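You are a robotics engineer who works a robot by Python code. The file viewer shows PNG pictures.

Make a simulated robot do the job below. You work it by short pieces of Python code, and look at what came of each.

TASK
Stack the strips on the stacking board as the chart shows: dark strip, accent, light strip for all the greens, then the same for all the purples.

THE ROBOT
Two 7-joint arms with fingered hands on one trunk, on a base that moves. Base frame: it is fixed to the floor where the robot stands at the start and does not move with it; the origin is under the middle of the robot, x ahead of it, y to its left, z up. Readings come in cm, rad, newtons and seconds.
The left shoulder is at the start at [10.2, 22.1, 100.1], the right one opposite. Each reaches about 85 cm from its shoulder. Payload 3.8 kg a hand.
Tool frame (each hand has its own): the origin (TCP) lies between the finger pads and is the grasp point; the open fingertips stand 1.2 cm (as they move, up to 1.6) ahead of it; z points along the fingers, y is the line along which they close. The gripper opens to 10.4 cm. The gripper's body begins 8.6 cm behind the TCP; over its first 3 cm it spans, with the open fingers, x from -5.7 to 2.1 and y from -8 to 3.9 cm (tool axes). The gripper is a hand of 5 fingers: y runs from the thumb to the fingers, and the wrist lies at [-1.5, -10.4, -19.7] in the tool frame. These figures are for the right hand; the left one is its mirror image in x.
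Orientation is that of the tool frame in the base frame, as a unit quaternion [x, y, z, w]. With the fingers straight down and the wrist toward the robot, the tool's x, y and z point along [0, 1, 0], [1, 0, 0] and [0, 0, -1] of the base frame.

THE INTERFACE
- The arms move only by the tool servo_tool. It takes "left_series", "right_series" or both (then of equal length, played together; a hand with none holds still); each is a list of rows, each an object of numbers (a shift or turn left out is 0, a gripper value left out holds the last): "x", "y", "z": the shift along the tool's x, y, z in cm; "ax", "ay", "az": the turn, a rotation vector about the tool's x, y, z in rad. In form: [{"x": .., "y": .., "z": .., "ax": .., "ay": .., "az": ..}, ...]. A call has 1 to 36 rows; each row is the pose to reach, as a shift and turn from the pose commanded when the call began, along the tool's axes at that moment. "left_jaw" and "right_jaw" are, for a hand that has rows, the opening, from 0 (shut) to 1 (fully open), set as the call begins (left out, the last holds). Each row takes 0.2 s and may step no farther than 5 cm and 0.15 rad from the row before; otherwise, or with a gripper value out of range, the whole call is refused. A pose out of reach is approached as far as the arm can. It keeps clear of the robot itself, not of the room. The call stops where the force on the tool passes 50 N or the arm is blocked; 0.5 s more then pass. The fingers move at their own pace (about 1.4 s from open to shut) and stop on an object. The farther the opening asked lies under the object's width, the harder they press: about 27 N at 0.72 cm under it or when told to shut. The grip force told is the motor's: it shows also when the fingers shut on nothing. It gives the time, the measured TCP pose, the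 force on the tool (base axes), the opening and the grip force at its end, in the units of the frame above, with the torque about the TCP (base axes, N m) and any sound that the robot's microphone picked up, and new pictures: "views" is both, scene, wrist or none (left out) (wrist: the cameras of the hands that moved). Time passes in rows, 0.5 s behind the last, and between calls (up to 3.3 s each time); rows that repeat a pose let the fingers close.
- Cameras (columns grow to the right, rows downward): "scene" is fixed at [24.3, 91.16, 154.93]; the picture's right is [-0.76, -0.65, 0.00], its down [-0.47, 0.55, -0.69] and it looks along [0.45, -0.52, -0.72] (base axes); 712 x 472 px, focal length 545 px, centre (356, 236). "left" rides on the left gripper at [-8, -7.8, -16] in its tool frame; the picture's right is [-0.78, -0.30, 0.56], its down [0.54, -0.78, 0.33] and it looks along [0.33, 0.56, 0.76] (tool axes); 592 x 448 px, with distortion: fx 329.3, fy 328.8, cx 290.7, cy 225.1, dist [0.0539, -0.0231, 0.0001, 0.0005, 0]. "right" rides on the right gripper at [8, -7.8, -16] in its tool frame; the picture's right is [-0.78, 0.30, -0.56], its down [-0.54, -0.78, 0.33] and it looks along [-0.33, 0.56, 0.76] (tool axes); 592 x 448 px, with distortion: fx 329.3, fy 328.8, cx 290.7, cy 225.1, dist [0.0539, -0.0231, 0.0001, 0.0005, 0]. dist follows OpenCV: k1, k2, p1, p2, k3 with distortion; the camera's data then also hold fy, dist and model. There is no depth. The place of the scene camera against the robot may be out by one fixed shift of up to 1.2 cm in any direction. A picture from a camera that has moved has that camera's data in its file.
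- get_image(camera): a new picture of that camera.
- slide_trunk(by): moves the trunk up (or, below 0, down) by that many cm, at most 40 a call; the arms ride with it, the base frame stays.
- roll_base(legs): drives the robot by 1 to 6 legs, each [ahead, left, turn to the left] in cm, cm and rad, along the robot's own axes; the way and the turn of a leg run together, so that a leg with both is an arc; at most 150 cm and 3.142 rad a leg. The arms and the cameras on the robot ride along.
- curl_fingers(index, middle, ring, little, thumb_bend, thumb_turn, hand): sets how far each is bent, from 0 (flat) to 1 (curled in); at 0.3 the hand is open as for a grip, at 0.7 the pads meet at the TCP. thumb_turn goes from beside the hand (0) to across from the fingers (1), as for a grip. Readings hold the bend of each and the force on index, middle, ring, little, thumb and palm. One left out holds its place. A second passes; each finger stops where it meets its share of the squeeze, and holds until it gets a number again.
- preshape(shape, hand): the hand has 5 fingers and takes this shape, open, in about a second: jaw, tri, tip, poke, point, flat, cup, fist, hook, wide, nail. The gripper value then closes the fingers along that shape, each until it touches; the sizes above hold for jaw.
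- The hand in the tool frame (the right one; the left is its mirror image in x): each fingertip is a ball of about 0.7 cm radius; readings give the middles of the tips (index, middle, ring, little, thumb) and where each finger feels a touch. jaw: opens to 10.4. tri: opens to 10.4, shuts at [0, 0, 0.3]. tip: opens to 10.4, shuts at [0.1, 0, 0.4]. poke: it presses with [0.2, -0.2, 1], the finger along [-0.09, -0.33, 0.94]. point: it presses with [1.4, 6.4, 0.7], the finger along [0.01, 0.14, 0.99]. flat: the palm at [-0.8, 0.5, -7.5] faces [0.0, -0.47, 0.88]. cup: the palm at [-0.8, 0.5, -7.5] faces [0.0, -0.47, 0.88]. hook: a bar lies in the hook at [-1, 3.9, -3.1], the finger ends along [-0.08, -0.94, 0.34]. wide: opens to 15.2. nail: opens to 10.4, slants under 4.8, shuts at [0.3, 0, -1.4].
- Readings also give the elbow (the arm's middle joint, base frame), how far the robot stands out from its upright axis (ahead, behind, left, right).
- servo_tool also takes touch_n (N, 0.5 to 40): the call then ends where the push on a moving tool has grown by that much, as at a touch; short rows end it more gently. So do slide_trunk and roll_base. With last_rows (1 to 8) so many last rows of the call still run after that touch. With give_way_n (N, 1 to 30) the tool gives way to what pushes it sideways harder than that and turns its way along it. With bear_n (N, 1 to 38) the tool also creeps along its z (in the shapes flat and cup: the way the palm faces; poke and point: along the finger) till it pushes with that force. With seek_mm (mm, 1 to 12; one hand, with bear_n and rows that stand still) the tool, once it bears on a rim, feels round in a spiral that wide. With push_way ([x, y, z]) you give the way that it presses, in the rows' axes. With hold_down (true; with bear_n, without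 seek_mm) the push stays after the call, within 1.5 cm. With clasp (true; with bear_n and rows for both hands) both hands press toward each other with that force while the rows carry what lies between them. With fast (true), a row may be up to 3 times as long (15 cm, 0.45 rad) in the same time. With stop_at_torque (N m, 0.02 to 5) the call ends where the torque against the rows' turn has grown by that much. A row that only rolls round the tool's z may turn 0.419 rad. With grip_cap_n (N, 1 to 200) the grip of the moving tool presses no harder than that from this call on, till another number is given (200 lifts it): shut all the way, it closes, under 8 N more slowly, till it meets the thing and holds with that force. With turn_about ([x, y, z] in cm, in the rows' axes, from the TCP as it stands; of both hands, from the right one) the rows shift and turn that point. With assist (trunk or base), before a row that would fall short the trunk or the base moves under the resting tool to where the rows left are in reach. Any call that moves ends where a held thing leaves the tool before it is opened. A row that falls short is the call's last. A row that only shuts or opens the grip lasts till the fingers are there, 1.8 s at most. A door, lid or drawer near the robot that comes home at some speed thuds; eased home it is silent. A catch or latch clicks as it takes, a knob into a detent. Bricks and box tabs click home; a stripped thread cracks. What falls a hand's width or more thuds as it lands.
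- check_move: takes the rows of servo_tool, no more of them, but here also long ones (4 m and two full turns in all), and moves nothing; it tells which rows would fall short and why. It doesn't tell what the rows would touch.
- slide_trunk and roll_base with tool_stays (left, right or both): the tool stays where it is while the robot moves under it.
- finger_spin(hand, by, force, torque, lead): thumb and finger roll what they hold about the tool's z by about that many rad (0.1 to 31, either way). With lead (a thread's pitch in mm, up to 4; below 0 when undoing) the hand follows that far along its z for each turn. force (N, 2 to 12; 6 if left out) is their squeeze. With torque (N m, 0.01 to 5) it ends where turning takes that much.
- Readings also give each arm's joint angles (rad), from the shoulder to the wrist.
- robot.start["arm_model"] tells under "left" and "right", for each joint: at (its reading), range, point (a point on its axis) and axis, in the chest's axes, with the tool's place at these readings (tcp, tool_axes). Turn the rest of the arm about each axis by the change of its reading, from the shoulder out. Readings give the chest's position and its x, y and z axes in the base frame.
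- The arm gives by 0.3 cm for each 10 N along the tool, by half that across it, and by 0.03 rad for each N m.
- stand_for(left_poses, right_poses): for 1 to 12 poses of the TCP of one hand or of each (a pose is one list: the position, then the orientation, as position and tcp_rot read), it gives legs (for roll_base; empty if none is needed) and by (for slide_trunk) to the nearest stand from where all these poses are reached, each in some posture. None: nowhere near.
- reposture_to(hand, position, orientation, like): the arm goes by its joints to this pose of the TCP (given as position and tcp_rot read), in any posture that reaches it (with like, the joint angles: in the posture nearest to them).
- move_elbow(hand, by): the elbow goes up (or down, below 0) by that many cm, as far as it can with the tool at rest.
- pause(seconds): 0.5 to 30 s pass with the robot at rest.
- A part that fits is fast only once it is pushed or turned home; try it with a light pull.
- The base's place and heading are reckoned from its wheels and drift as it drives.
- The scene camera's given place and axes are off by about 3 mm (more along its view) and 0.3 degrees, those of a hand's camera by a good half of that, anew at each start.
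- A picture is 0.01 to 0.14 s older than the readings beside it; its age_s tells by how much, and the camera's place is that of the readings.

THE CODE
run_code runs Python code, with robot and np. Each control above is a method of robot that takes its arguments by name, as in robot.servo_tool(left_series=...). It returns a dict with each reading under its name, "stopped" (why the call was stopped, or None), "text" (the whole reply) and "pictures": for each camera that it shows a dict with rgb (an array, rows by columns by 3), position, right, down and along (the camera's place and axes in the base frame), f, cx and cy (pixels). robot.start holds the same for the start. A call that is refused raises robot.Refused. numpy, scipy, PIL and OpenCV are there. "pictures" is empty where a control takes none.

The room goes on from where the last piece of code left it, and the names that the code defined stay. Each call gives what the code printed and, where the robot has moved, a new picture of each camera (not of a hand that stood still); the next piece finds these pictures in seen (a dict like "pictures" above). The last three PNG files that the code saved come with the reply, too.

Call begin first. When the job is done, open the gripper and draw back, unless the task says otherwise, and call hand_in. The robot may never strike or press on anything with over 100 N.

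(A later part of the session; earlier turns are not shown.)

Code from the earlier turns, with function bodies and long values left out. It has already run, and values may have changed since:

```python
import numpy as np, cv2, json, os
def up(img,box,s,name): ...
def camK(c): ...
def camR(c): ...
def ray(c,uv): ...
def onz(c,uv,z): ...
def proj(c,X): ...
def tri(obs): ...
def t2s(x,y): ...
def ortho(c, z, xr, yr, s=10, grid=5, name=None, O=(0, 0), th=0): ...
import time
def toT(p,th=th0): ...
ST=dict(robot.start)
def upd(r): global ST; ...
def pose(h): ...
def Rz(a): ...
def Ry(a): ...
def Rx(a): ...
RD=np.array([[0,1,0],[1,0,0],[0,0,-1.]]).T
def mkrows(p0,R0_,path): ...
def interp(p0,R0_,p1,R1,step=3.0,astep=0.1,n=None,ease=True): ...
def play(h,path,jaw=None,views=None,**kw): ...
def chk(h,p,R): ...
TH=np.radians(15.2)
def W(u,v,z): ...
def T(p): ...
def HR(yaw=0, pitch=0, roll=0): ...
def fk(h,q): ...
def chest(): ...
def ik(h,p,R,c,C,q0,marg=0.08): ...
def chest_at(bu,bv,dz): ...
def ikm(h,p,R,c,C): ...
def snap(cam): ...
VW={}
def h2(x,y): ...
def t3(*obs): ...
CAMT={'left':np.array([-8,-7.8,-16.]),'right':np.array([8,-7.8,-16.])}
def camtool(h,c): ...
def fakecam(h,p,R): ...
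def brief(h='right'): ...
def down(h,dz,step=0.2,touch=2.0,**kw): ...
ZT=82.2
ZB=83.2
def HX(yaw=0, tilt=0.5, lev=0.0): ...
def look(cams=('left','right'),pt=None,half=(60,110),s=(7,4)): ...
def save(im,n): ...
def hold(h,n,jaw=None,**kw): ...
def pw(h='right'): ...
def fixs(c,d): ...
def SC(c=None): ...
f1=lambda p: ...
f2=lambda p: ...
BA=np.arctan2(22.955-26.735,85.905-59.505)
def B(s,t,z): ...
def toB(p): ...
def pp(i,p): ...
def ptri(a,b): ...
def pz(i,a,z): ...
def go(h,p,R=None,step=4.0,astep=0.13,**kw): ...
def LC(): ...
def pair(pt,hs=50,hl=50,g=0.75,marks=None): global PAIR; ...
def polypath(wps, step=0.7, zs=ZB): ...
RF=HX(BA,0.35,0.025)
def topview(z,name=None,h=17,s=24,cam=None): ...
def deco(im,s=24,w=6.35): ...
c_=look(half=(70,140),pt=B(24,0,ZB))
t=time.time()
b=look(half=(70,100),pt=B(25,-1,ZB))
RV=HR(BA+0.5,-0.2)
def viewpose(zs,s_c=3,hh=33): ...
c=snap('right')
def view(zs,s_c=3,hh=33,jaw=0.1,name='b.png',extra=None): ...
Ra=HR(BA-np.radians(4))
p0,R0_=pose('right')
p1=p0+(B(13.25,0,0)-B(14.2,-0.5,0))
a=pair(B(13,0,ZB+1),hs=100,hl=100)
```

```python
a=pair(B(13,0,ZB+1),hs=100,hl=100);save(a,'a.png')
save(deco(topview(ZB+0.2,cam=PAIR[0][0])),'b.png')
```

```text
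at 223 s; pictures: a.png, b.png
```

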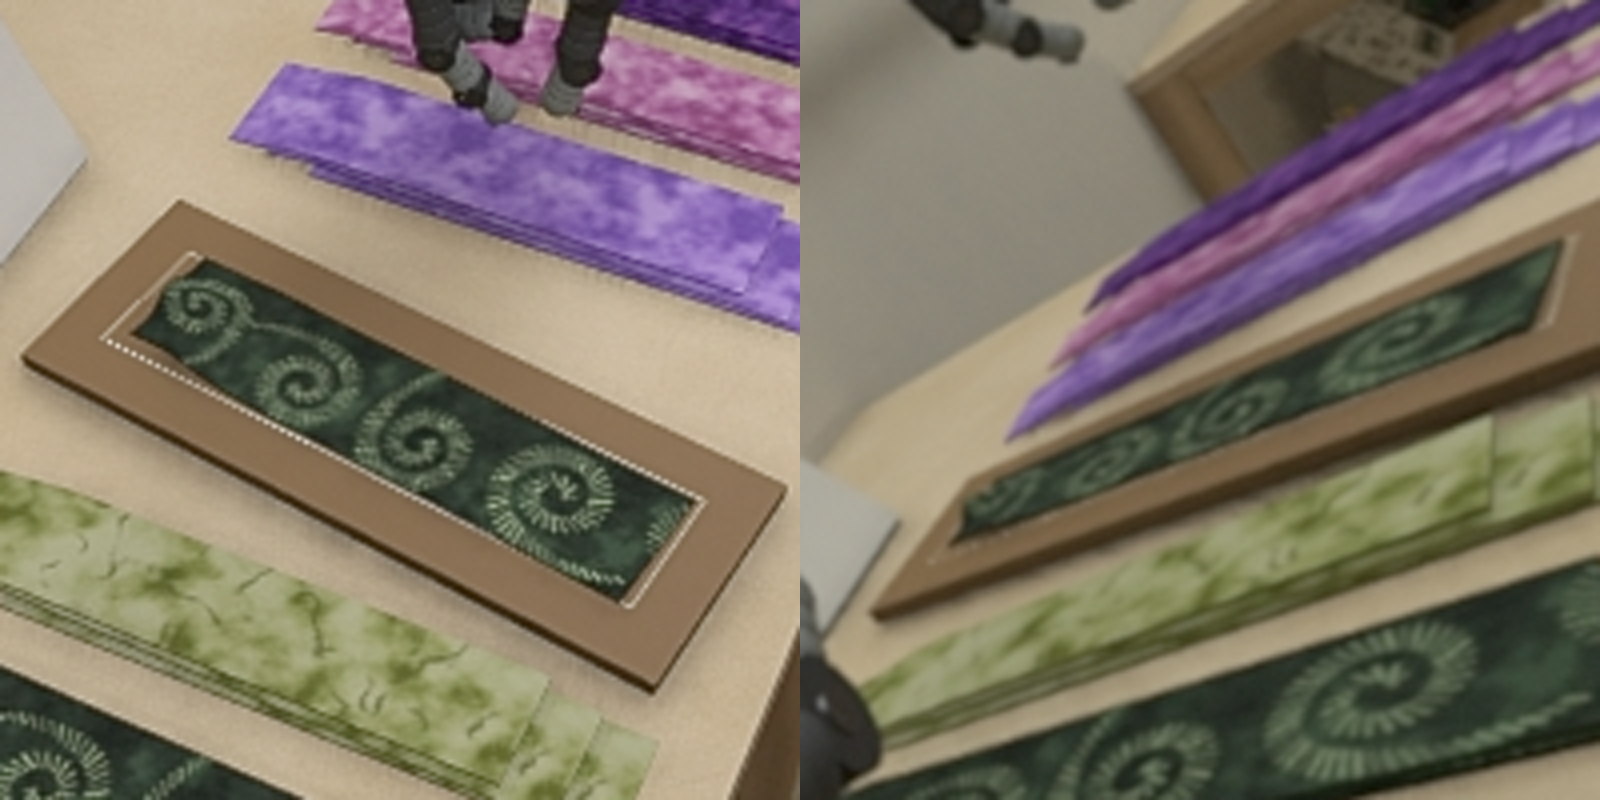

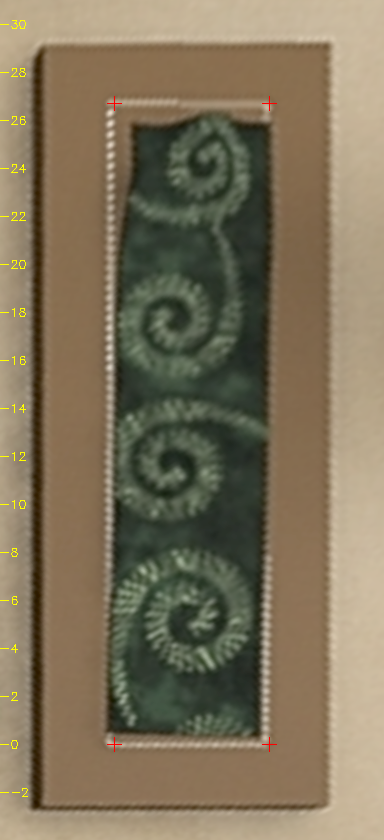

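```python
Ra=HR(BA)
go('right',B(13.3,0,ZB+5),Ra,jaw=0.88);go('right',B(13.3,0,ZB+1.9),Ra);brief()
r=down('right',1.2,0.08,1.5);brief()
p0,R0_=pose('right')
p1=p0+(B(0.35,0.1,0)-B(0,0,0))
play('right',interp(p0,R0_,p1,Rz(np.radians(1))@R0_,n=2)+[(p1,Rz(np.radians(1))@R0_)]*2,jaw=0.96,bear_n=1.5);brief()
go('right',pose('right')[0]+[0,0,5],step=2.5)
view(ZB+0.2);
```

```text
right pos [72.71 24.86 85.03] F [0.3, 0.2, 0.4] w 9.31 gf 0.1 ff [0.0, 0.0, 0.1, 0.0, 0.1, 0.0] tips [-0.01, 5.3, 0.41] [-0.09, -5.38, 0.31] t 225.4
STOPPED: stopped in row 12 (right hand): the force on the tool changed by as much as was asked; the commanded pose now lies on the row's line, as far along as the tool got
right pos [72.7  24.75 84.42] F [-0.2, 0.1, 2.0] w 9.36 gf 0.0 ff [0.0, 0.0, 0.0, 0.0, 0.1, 0.0] tips [-0.01, 5.3, 0.41] [0.09, -5.38, 0.29] t 228.3
right pos [72.88 24.9  84.48] F [0.8, -0.3, 0.2] w 9.28 gf 0.0 ff [0.1, 0.0, 0.1, 0.1, 0.0, 0.0] tips [0.07, 5.76, 0.28] [-0.03, -5.82, 0.14] t 229.4
at 233 s; pictures: scene, b.png
```

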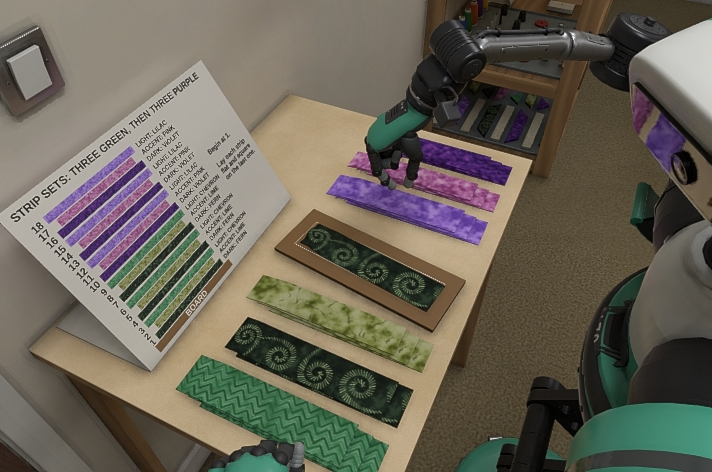

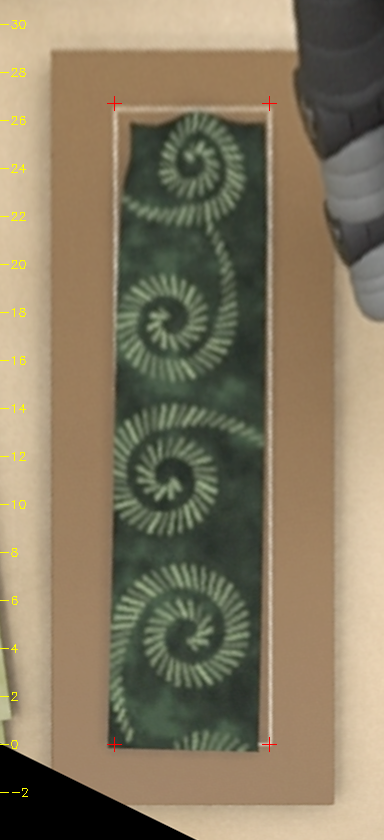

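```python
def pinch(ue,vc,jaw=0.2,back=1.15,force=2.0,cap=6,yaw=0,pics=True):
    R=HX(yaw,0.35,0.025)
    go('right',W(ue-back-4,vc+0.1,93),R,jaw=jaw)
    go('right',W(ue-back,vc+0.1,84.6),R,step=3);brief()
    p=pose('right')[0];e=W(ue-back,vc+0.1,84.6)-p
    if np.linalg.norm(e[:2])>0.12: go('right',W(ue-back,vc+0.1,84.6),R)
    r=down('right',1.7,0.12,1.5);brief()
    a=look(cams=('right',),half=(100,)) if pics else None
    hold('right',5,jaw=0.0,bear_n=force,push_way=pw(),grip_cap_n=cap);brief()
    global PIN
    PIN=dict(p=T(pose('right')[0]),t=ST['time_s'],ue=ue,vc=vc,R=R)
    go('right',W(ue-back-1.3,vc+0.1,88.5),R,step=1.8)
    b=look(cams=('right',),half=(130,)) if pics else None
    if pics: save(cv2.resize(np.hstack([a,b]),None,fx=0.7,fy=0.7,interpolation=cv2.INTER_AREA),'a.png')
pinch(88.28,36.87,jaw=0.2)
```

```text
right pos [87.12 36.86 84.71] F [-0.2, 0.2, 0.2] w 1.95 gf 0.1 ff [0.0, 0.1, 0.0, 0.1, 0.1, 0.1] tips [0.01, 1.67, 0.4] [0.03, -1.81, 0.29] t 238.0
STOPPED: stopped in row 13 (right hand): the force on the tool changed by as much as was asked; the commanded pose now lies on the row's line, as far along as the tool got
right pos [87.19 37.02 83.29] F [-0.3, 0.4, 1.2] w 2.0 gf 0.1 ff [0.0, 0.1, 0.0, 0.0, 0.1, 0.0] tips [0.01, 1.67, 0.4] [0.03, -1.81, 0.29] t 241.1
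right pos [87.15 36.95 83.35] F [-0.3, 0.7, 1.9] w 0.0 gf 5.9 ff [0.0, 0.0, 0.1, 0.1, 0.0, 0.1] tips [0.27, 0.35, 0.44] [-0.06, -0.14, 0.29] t 243.1
at 245 s; pictures: scene, right, a.png
```

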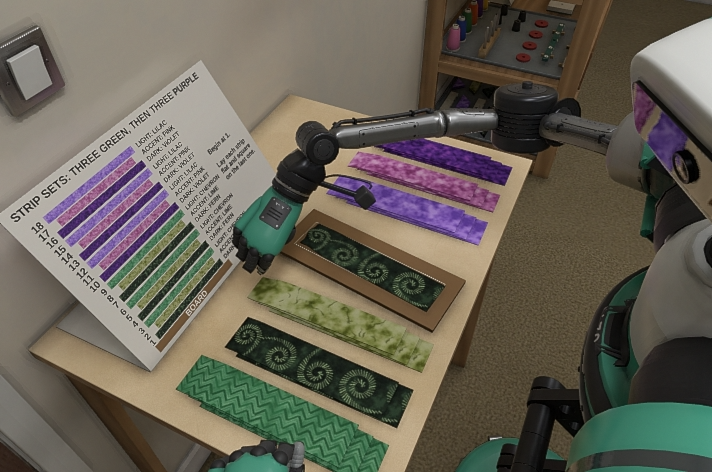

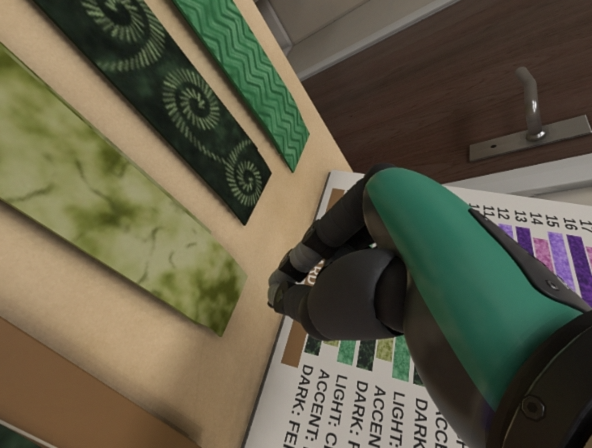

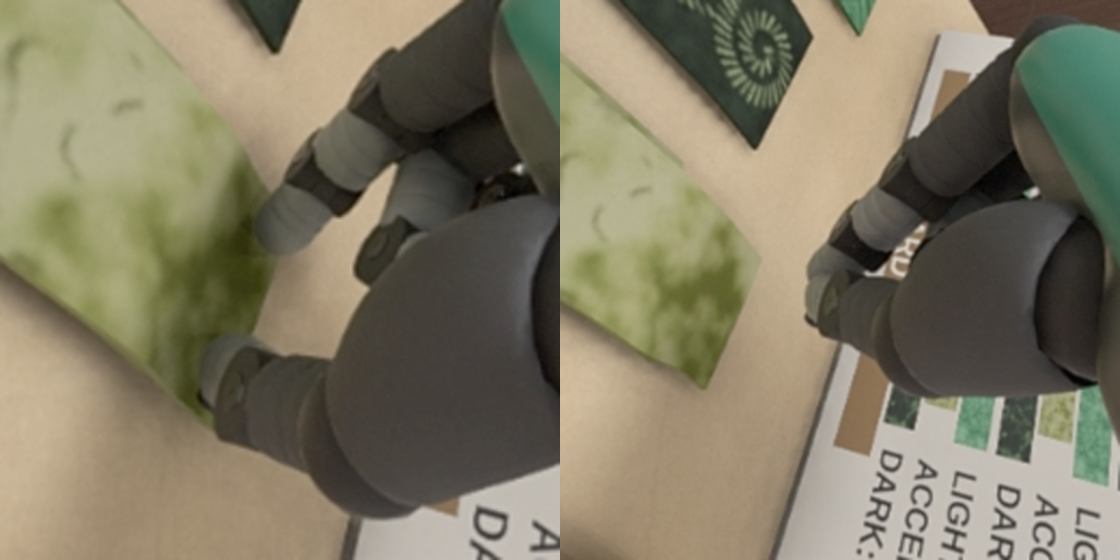

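```python
def pileview(vc,u=80,name='b.png',z=ZT+0.25):
    R=HX(0,0.35,0.025)
    go('right',W(u+3,vc+2,94),R,jaw=0.3);
    c=snap('right');VW['pile']=c
    im=ortho(c,z,(76,92),(vc-7,vc+7),36,grid=2,th=TH)
    im=(255*(im/255.)**0.75).astype(np.uint8)
    if name: save(im,name)
    return im
pileview(36.87);
```

```text
at 246 s; pictures: scene, right, b.png
```

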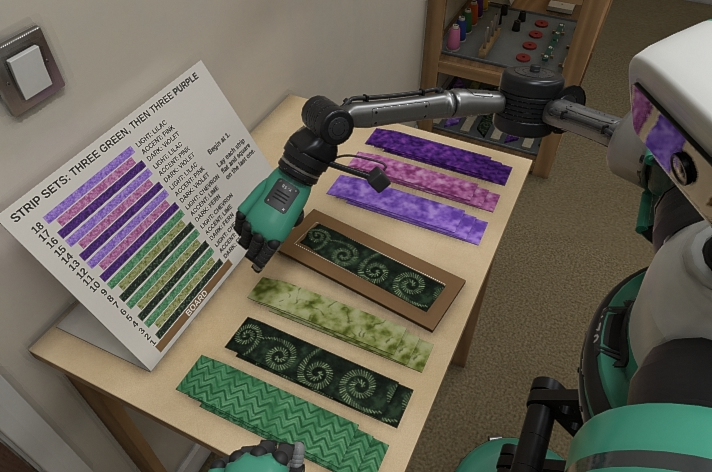

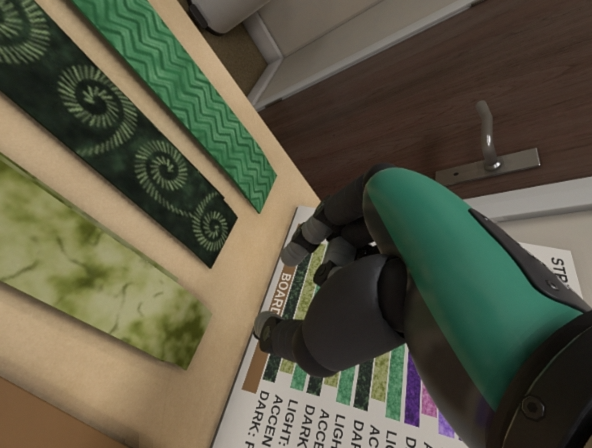

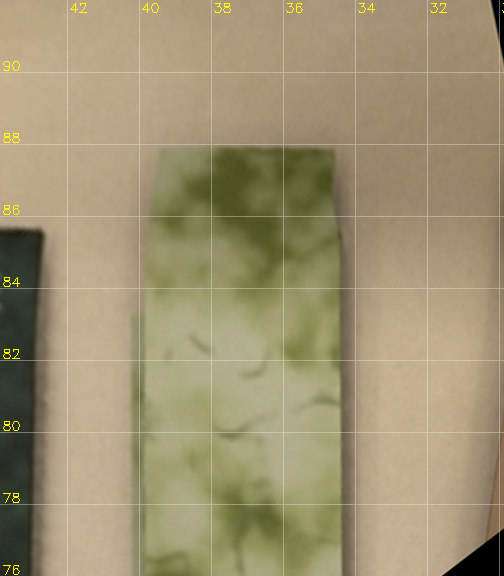

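```python
pinch(88.1,36.95,jaw=0.27,force=3.0)
```

```text
right pos [86.97 36.93 84.61] F [0.1, -0.8, -0.2] w 2.87 gf 0.0 ff [0.1, 0.0, 0.1, 0.0, 0.0, 0.0] tips [-0.03, 2.06, 0.42] [0.01, -2.22, 0.3] t 248.2
STOPPED: stopped in row 14 (right hand): the force on the tool changed by as much as was asked; the commanded pose now lies on the row's line, as far along as the tool got
right pos [86.86 37.13 83.48] F [0.3, -1.3, 0.9] w 2.88 gf 0.1 ff [0.0, 0.1, 0.0, 0.1, 0.0, 0.0] tips [-0.03, 2.06, 0.42] [0.01, -2.22, 0.3] t 251.9
right pos [86.89 37.17 83.21] F [-0.4, 0.1, 2.2] w 0.02 gf 5.7 ff [0.1, 0.0, 0.1, 0.0, 0.0, 0.1] tips [0.25, 0.01, 0.28] [-0.16, -0.71, 0.35] t 253.9
at 256 s; pictures: scene, right, a.png
```

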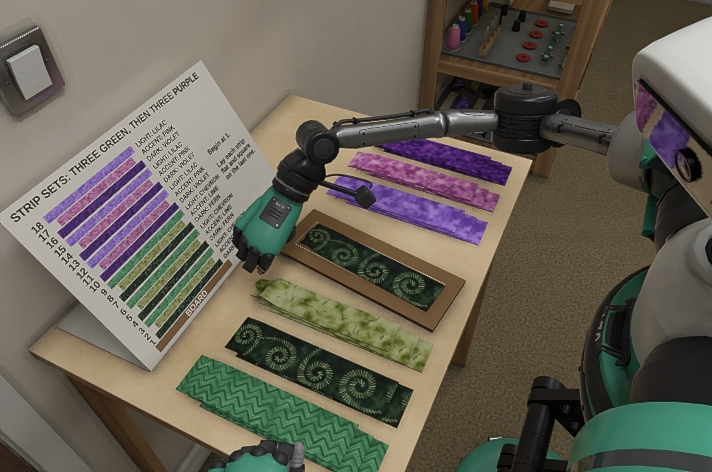

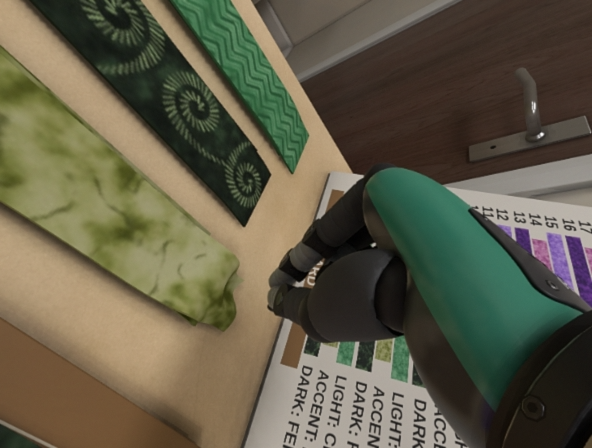

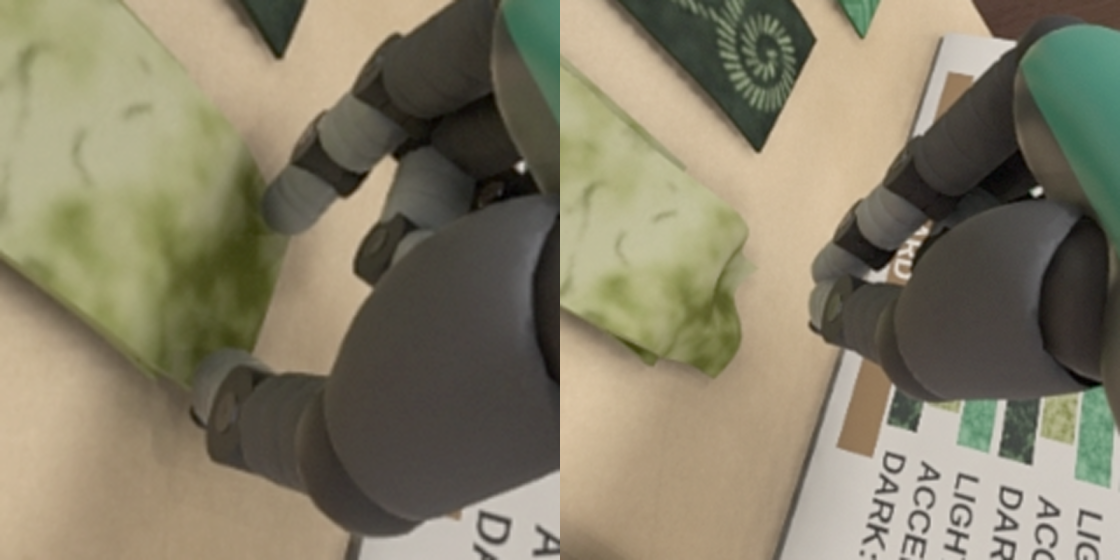

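```python
a=look(half=(40,70),pt=W(86,37,83));save(a,'a.png')
pileview(36.87);
```

```text
at 257 s; pictures: scene, right, a.png, b.png
```

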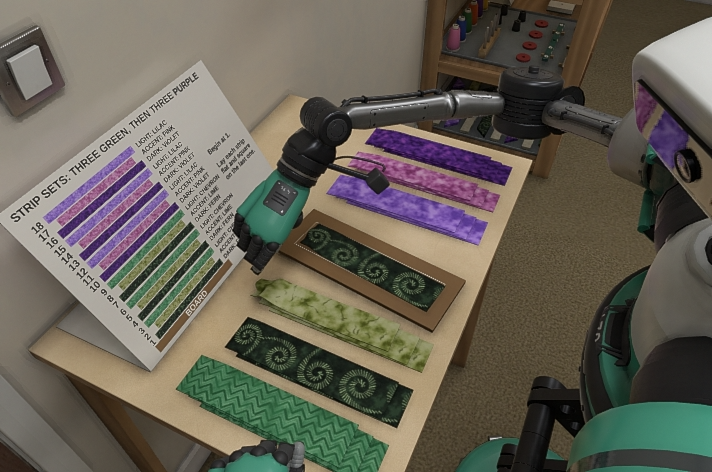

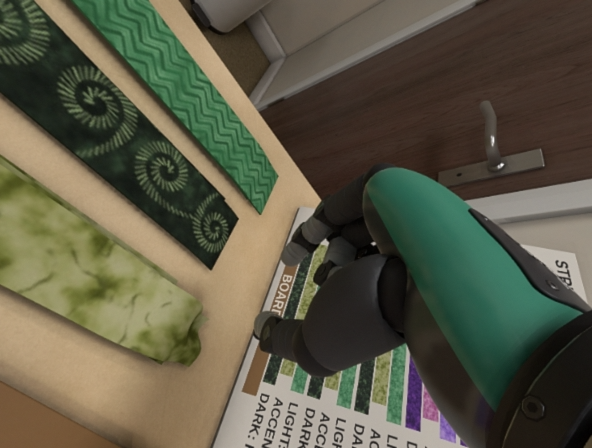

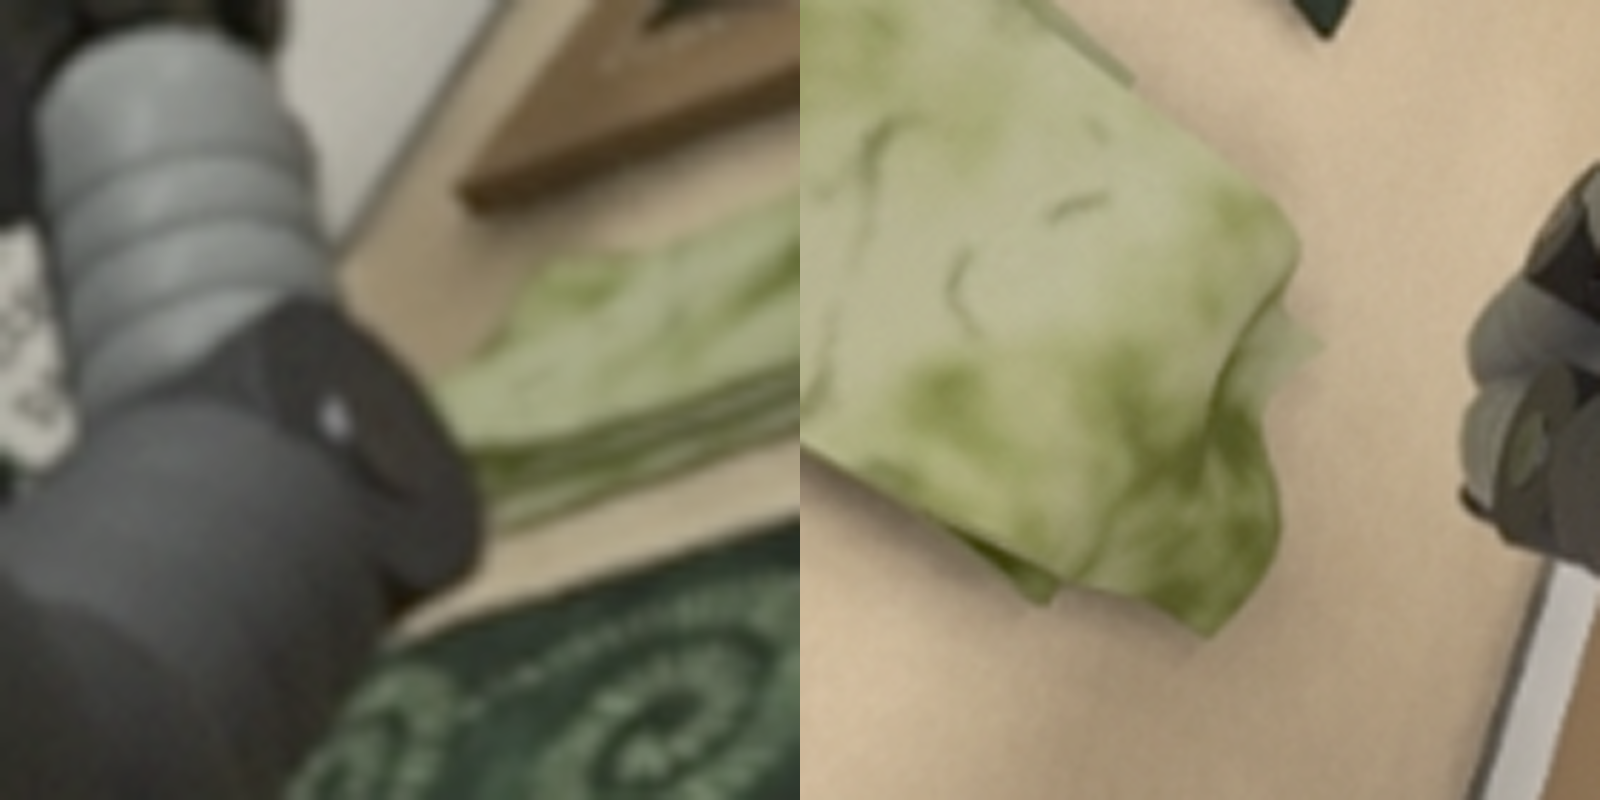

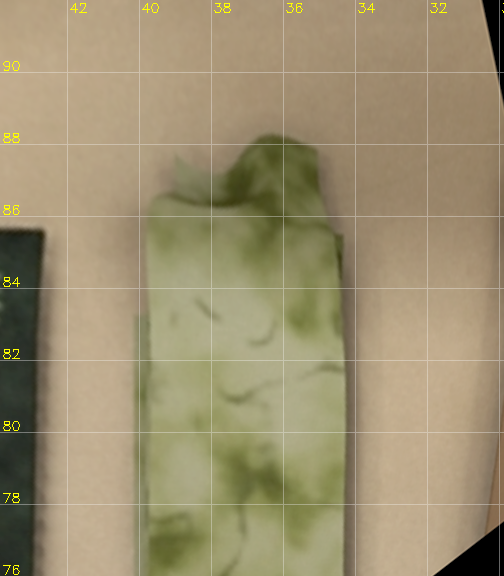

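```python
ims=[]
def tipcrop():
    c=snap('right');im=c['rgb'][240:340,235:335];return cv2.resize((255*(im/255.)**0.6).astype(np.uint8),(400,400),interpolation=cv2.INTER_CUBIC)
for cap,jw in [(6,0.0),(3,0.0),(6,0.02),(12,0.0)]:
    hold('right',4,jaw=0.3)
    hold('right',7,jaw=jw,grip_cap_n=cap);brief();print(ST['right_bend']);ims.append(tipcrop())
hold('right',4,jaw=0.3,grip_cap_n=6)
save(np.hstack(ims),'a.png')
```

```text
right pos [83.22 39.02 94.18] F [0.8, -0.2, 0.3] w 0.01 gf 5.5 ff [0.1, 0.0, 0.1, 0.0, 0.0, 0.1] tips [0.19, 0.36, 0.33] [0.08, -0.53, 0.25] t 260.7
[0.7, 1.0, 1.0, 1.0, 0.7, 1.0]
right pos [83.22 39.02 94.18] F [0.0, -0.5, 0.1] w 0.02 gf 3.4 ff [0.0, 0.0, 0.0, 0.0, 0.0, 0.1] tips [0.17, 0.31, 0.37] [-0.03, -0.78, 0.3] t 265.2
[0.7, 0.97, 0.98, 0.99, 0.7, 1.0]
right pos [83.22 39.02 94.18] F [0.9, -0.2, 0.1] w 0.08 gf 0.0 ff [0.1, 0.0, 0.1, 0.1, 0.0, 0.0] tips [0.09, 0.86, 0.51] [0.0, -0.9, 0.31] t 269.6
[0.67, 0.93, 0.95, 0.96, 0.69, 1.0]
right pos [83.22 39.02 94.18] F [-0.4, 0.0, 0.1] w 0.0 gf 12.1 ff [0.0, 0.0, 0.0, 0.0, 0.1, 0.0] tips [0.24, 0.33, 0.33] [0.0, -0.59, 0.31] t 274.2
[0.7, 1.0, 1.0, 1.0, 0.7, 1.0]
at 276 s; pictures: scene, a.png
```

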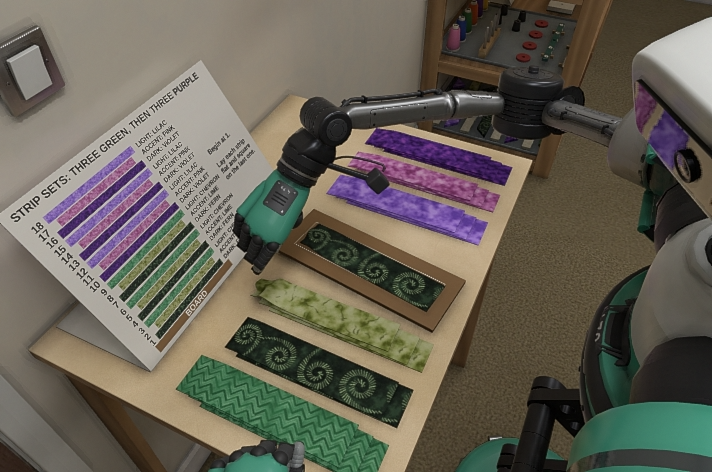

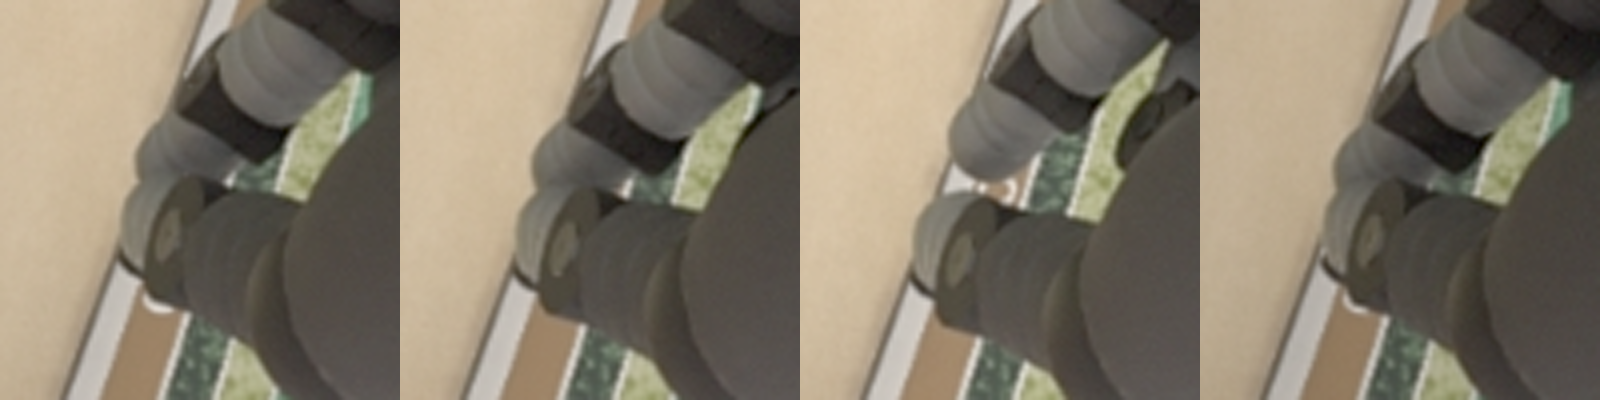

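```python
go('right',W(84,36,91),HR(np.radians(-50),0.35),jaw=0.3)
c1=snap('right');VW['w1']=c1
def crop(c,pt,hf,size=700,g=0.75):
    uv=proj(c,pt)[0].astype(int);H_,W_=c['rgb'].shape[:2]
    x0=int(np.clip(uv[0]-hf,0,W_-2*hf));y0=int(np.clip(uv[1]-hf,0,H_-2*hf))
    im=(255*(c['rgb'][y0:y0+2*hf,x0:x0+2*hf]/255.)**g).astype(np.uint8)
    return cv2.resize(im,(size,size),interpolation=cv2.INTER_CUBIC)
save(np.hstack([crop(c1,W(86,37,83),70),crop(SC(),W(86,37,83),35)]),'a.png')
```

```text
at 282 s; pictures: scene, right, a.png
```

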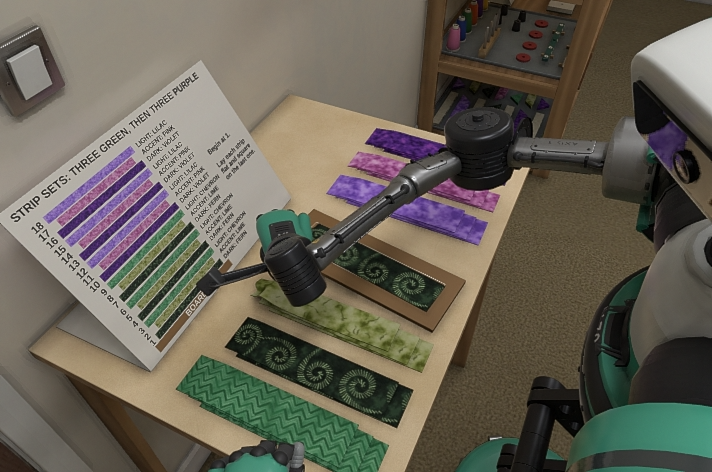

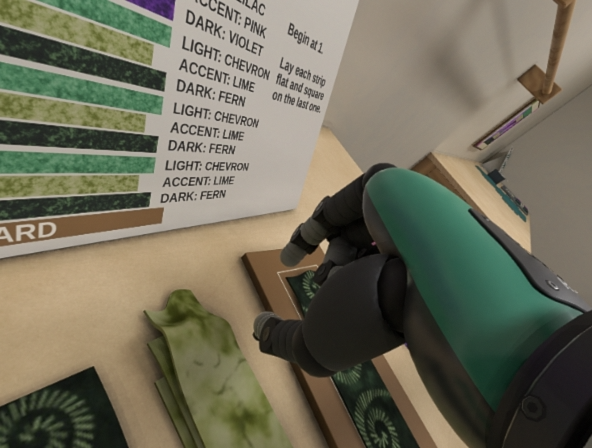

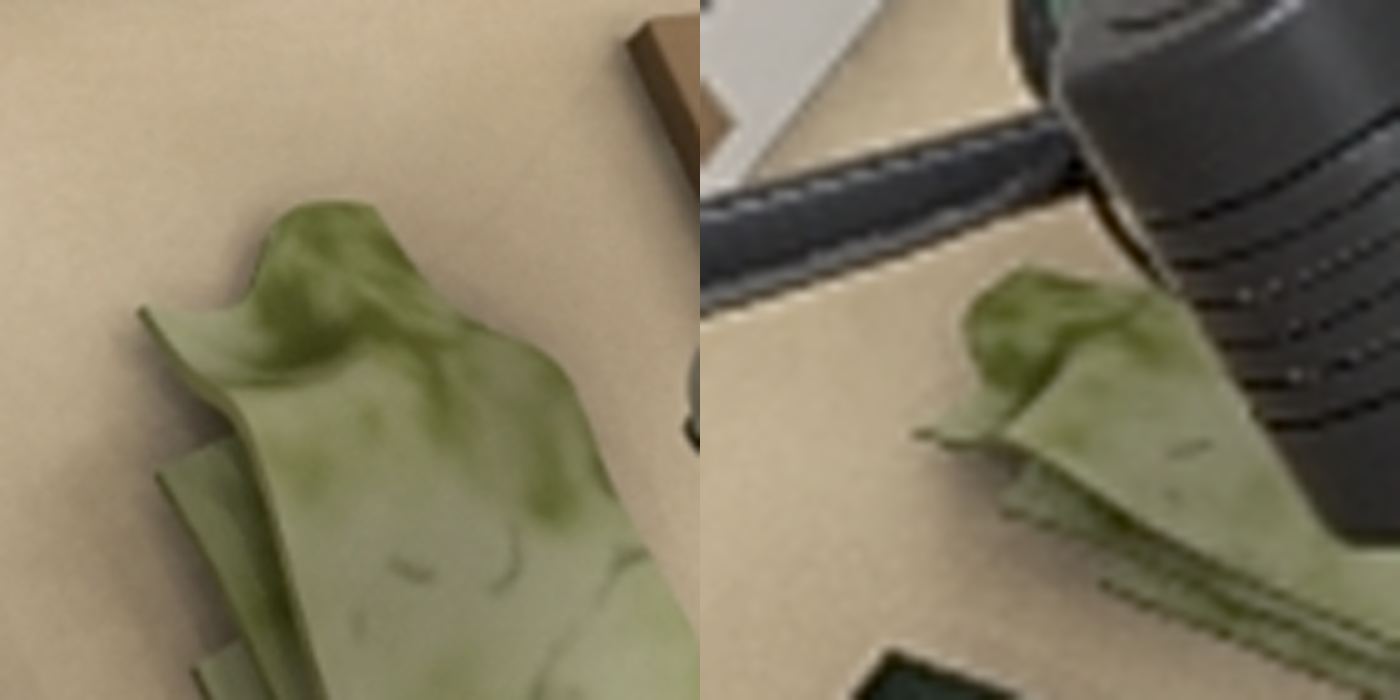

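```python
nP=np.array([0,-0.47,0.88]);nP/=np.linalg.norm(nP);aP=np.arctan2(0.47,0.88)
def HF(yaw=0,down_=0.15,roll=0):  # palm down, fingers forward, tips dipped by down_
    return Rz(TH+yaw)@Ry(down_)@Rx(roll)@Ry(-aP)@RD
print(T(HF(0,0)@nP))
go('right',W(74,37,100),HR(0,0.2))
upd(robot.preshape(shape='flat',hand='right'));upd(robot.pause(seconds=0.5))
print(ST['right_fingertips'],ST['right_bend'])
go('right',W(76,37,92),HF(0,0.15))
tips=np.array(ST['right_fingertips']);p,R=pose('right')
print(T(tips@R.T+p), T(R@np.array([-0.8,0.5,-7.5])+p),T(R@np.array([-1.5,-10.4,-19.7])+p),T(R@CAMT['right']+p))
print(ST['right_joint angles'])
save(crop(LC(),W(72,37,92),130,900),'a.png')
```

```text
[-0.  0. -1.]
[[1.18, 9.75, -2.43], [-1.04, 10.59, -1.98], [-3.13, 9.65, -2.35], [-5.51, 7.59, -3.54], [4.06, 5.58, -4.69]] [0.0, 0.0, 0.0, 0.0, 0.32, 0.0]
[[84.41 38.33 97.57]
 [85.35 36.11 97.42]
 [84.38 33.96 97.61]
 [82.   31.64 97.89]
 [79.74 41.35 98.28]] [74.   36.35 99.28] [ 59.67  35.65 107.17] [ 63.36  45.15 104.55]
[1.459, 0.654, -1.534, 2.164, 0.347, -1.515, 1.518]
at 287 s; pictures: scene, right, a.png
```

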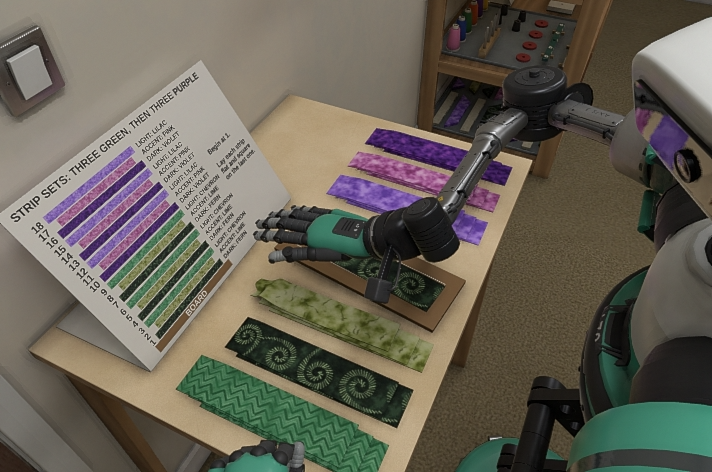

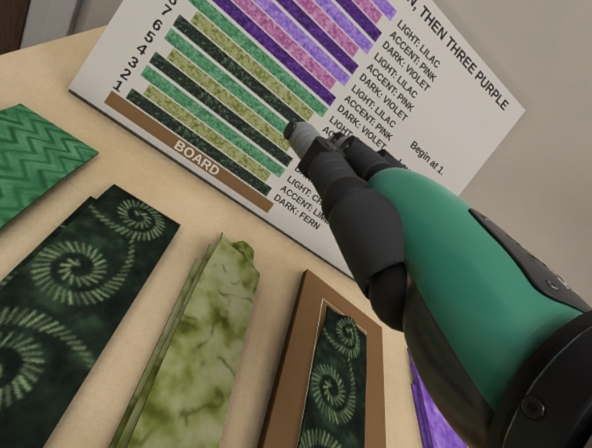

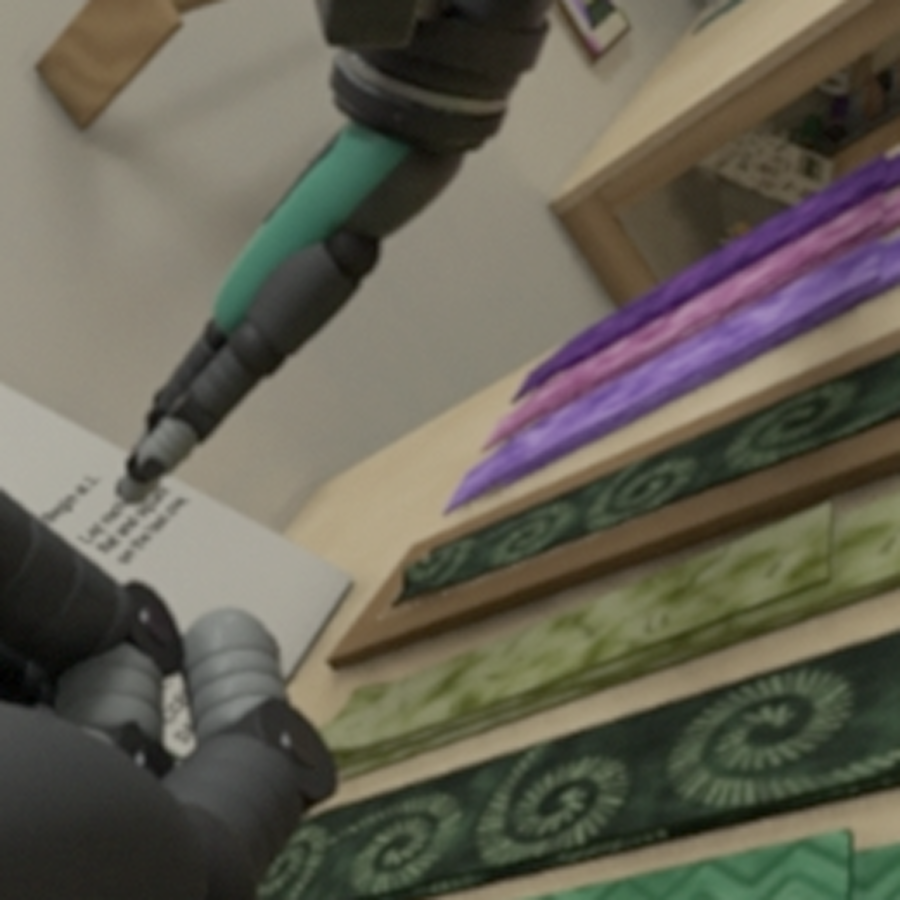

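```python
TM=np.array([-1.04,10.59,-1.98])
def fl(tip,R): return np.array(tip)-R@TM
R=HF(0,0.15)
go('right',fl(W(89.3,37.0,87),R),R)
go('right',fl(W(89.3,37.0,85),R),R)
r=down('right',2.6,0.15,3.0);brief();print(T(pose('right')[0]+R@TM))
hold('right',5,bear_n=4.0,push_way=pw());brief();print(T(pose('right')[0]+R@TM))
a=crop(snap('right'),W(86,37,83),70)
go('right',fl(W(87,37.0,90),R),R,step=2)
go('right',fl(W(82,35.0,93),R),R)
save(np.hstack([a,crop(snap('right'),W(86,37,83),60),crop(SC(),W(86,37,83),35)]),'a.png')
```

```text
right pos [80.16 38.   77.11] F [-0.1, 0.7, 1.8] w 0.01 gf 0.0 ff [0.0, 0.5, 0.1, 0.0, 0.0, 0.0] tips [1.17, 9.72, -2.6] [3.96, 5.71, -4.75] t 293.3
[89.48 36.96 82.51]
right pos [80.03 38.09 77.05] F [0.6, -0.1, 4.1] w 0.01 gf 0.1 ff [0.0, 1.3, 0.0, 0.0, 0.0, 0.0] tips [1.25, 9.68, -2.47] [3.96, 5.71, -4.75] t 294.8
[89.35 37.05 82.45]
at 298 s; pictures: scene, right
```

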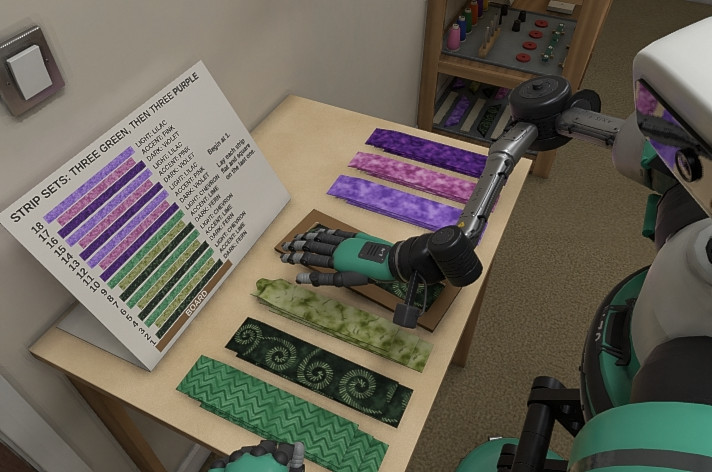

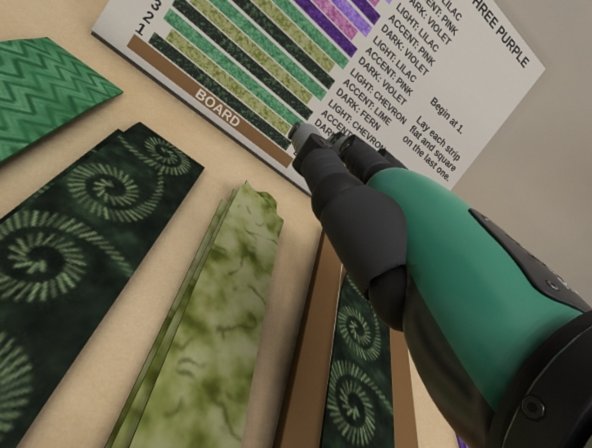

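View /workdir/runs/start0/a.png

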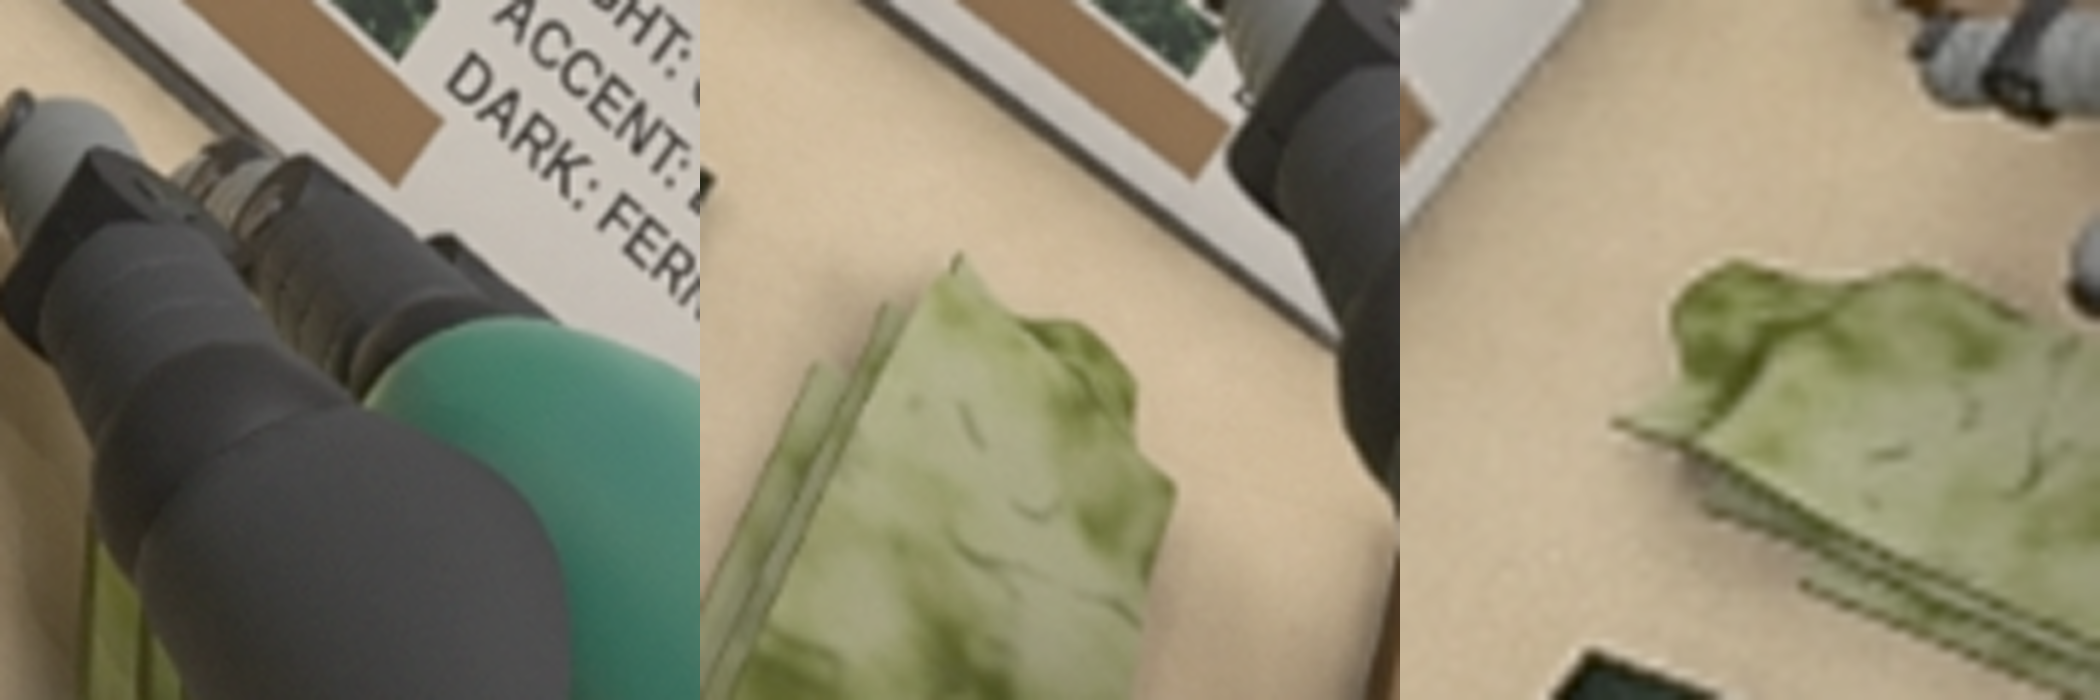

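```python
go('right',W(80,25,100),HR(0,0.1))
upd(robot.preshape(shape='tip',hand='right'))
go('right',W(85,33,94),HX(0,0.35,0.025),jaw=0.15)
upd(robot.preshape(shape='poke',hand='left'))
print(ST['left_fingertips'])
RLH=HR(np.radians(-45),0.35)
pk=np.array([-0.2,-0.2,0.3])
print(chk('left',W(65,37.3,90)-RLH@pk,RLH)[:150])
go('left',W(64,45,94)-RLH@pk,RLH)
go('left',W(65,37.3,86)-RLH@pk,RLH);brief('left')
p,R=pose('left');print(T(np.array(ST['left_fingertips'])@R.T+p))
```

```text
[[-0.24, 0.42, 0.41], [0.92, -0.36, -4.22], [2.5, -0.68, -5.0], [3.79, -0.96, -5.6], [-1.19, 0.03, -3.69]]
every row is in reach
left fingertips at the last pose, as now bent (base frame): [[53.4, 52.7, 90.2], [52.0, 54.8, 94.3], [52.3, 56.5, 94.9], [52.5, 
go err left [-0.73  4.85  0.02] 0.147 [0.052, 0.496, 0.009, 2.51, 1.025, -1.236, -0.276] 1.525, 0.7, -1.328, 1.487, 1.737, -1.0, -1.019]
right_elbow: [51.83, 15.94, 109.85]
left joints allow a turn about the tool's z of: [3.665, 0.0]
trunk travel left (down, up): [-21.7, 23.9]
robot x, y, heading: [13.51, 46.22, 0.258]
stands out: [63.9, 37.2, 43.1, 46.1]
chest position: [14.87, 46.53, 114.38]
chest axes: [[0.9563, 0.251, -0.1502], [-0.2539, 0.9672, -0.0004], [0.1452, 0.0385, 0.9887]]
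Traceback (most recent call last):
  File "code52", line 10, in <module>
    go('left',W(64,45,94)-RLH@pk,RLH)
    ~~^^^^^^^^^^^^^^^^^^^^^^^^^^^^^^^
  File "code32", line 8, in go
    print('go err',h,p1-np.array(p),round(ea,3),ST[h+'_joint angles'],r['text'][-400:]); raise RuntimeError('fell short')
                                                                                         ^^^^^^^^^^^^^^^^^^^^^^^^^^^^^^^^
RuntimeError: fell short
at 308 s; pictures: scene, right, left
```

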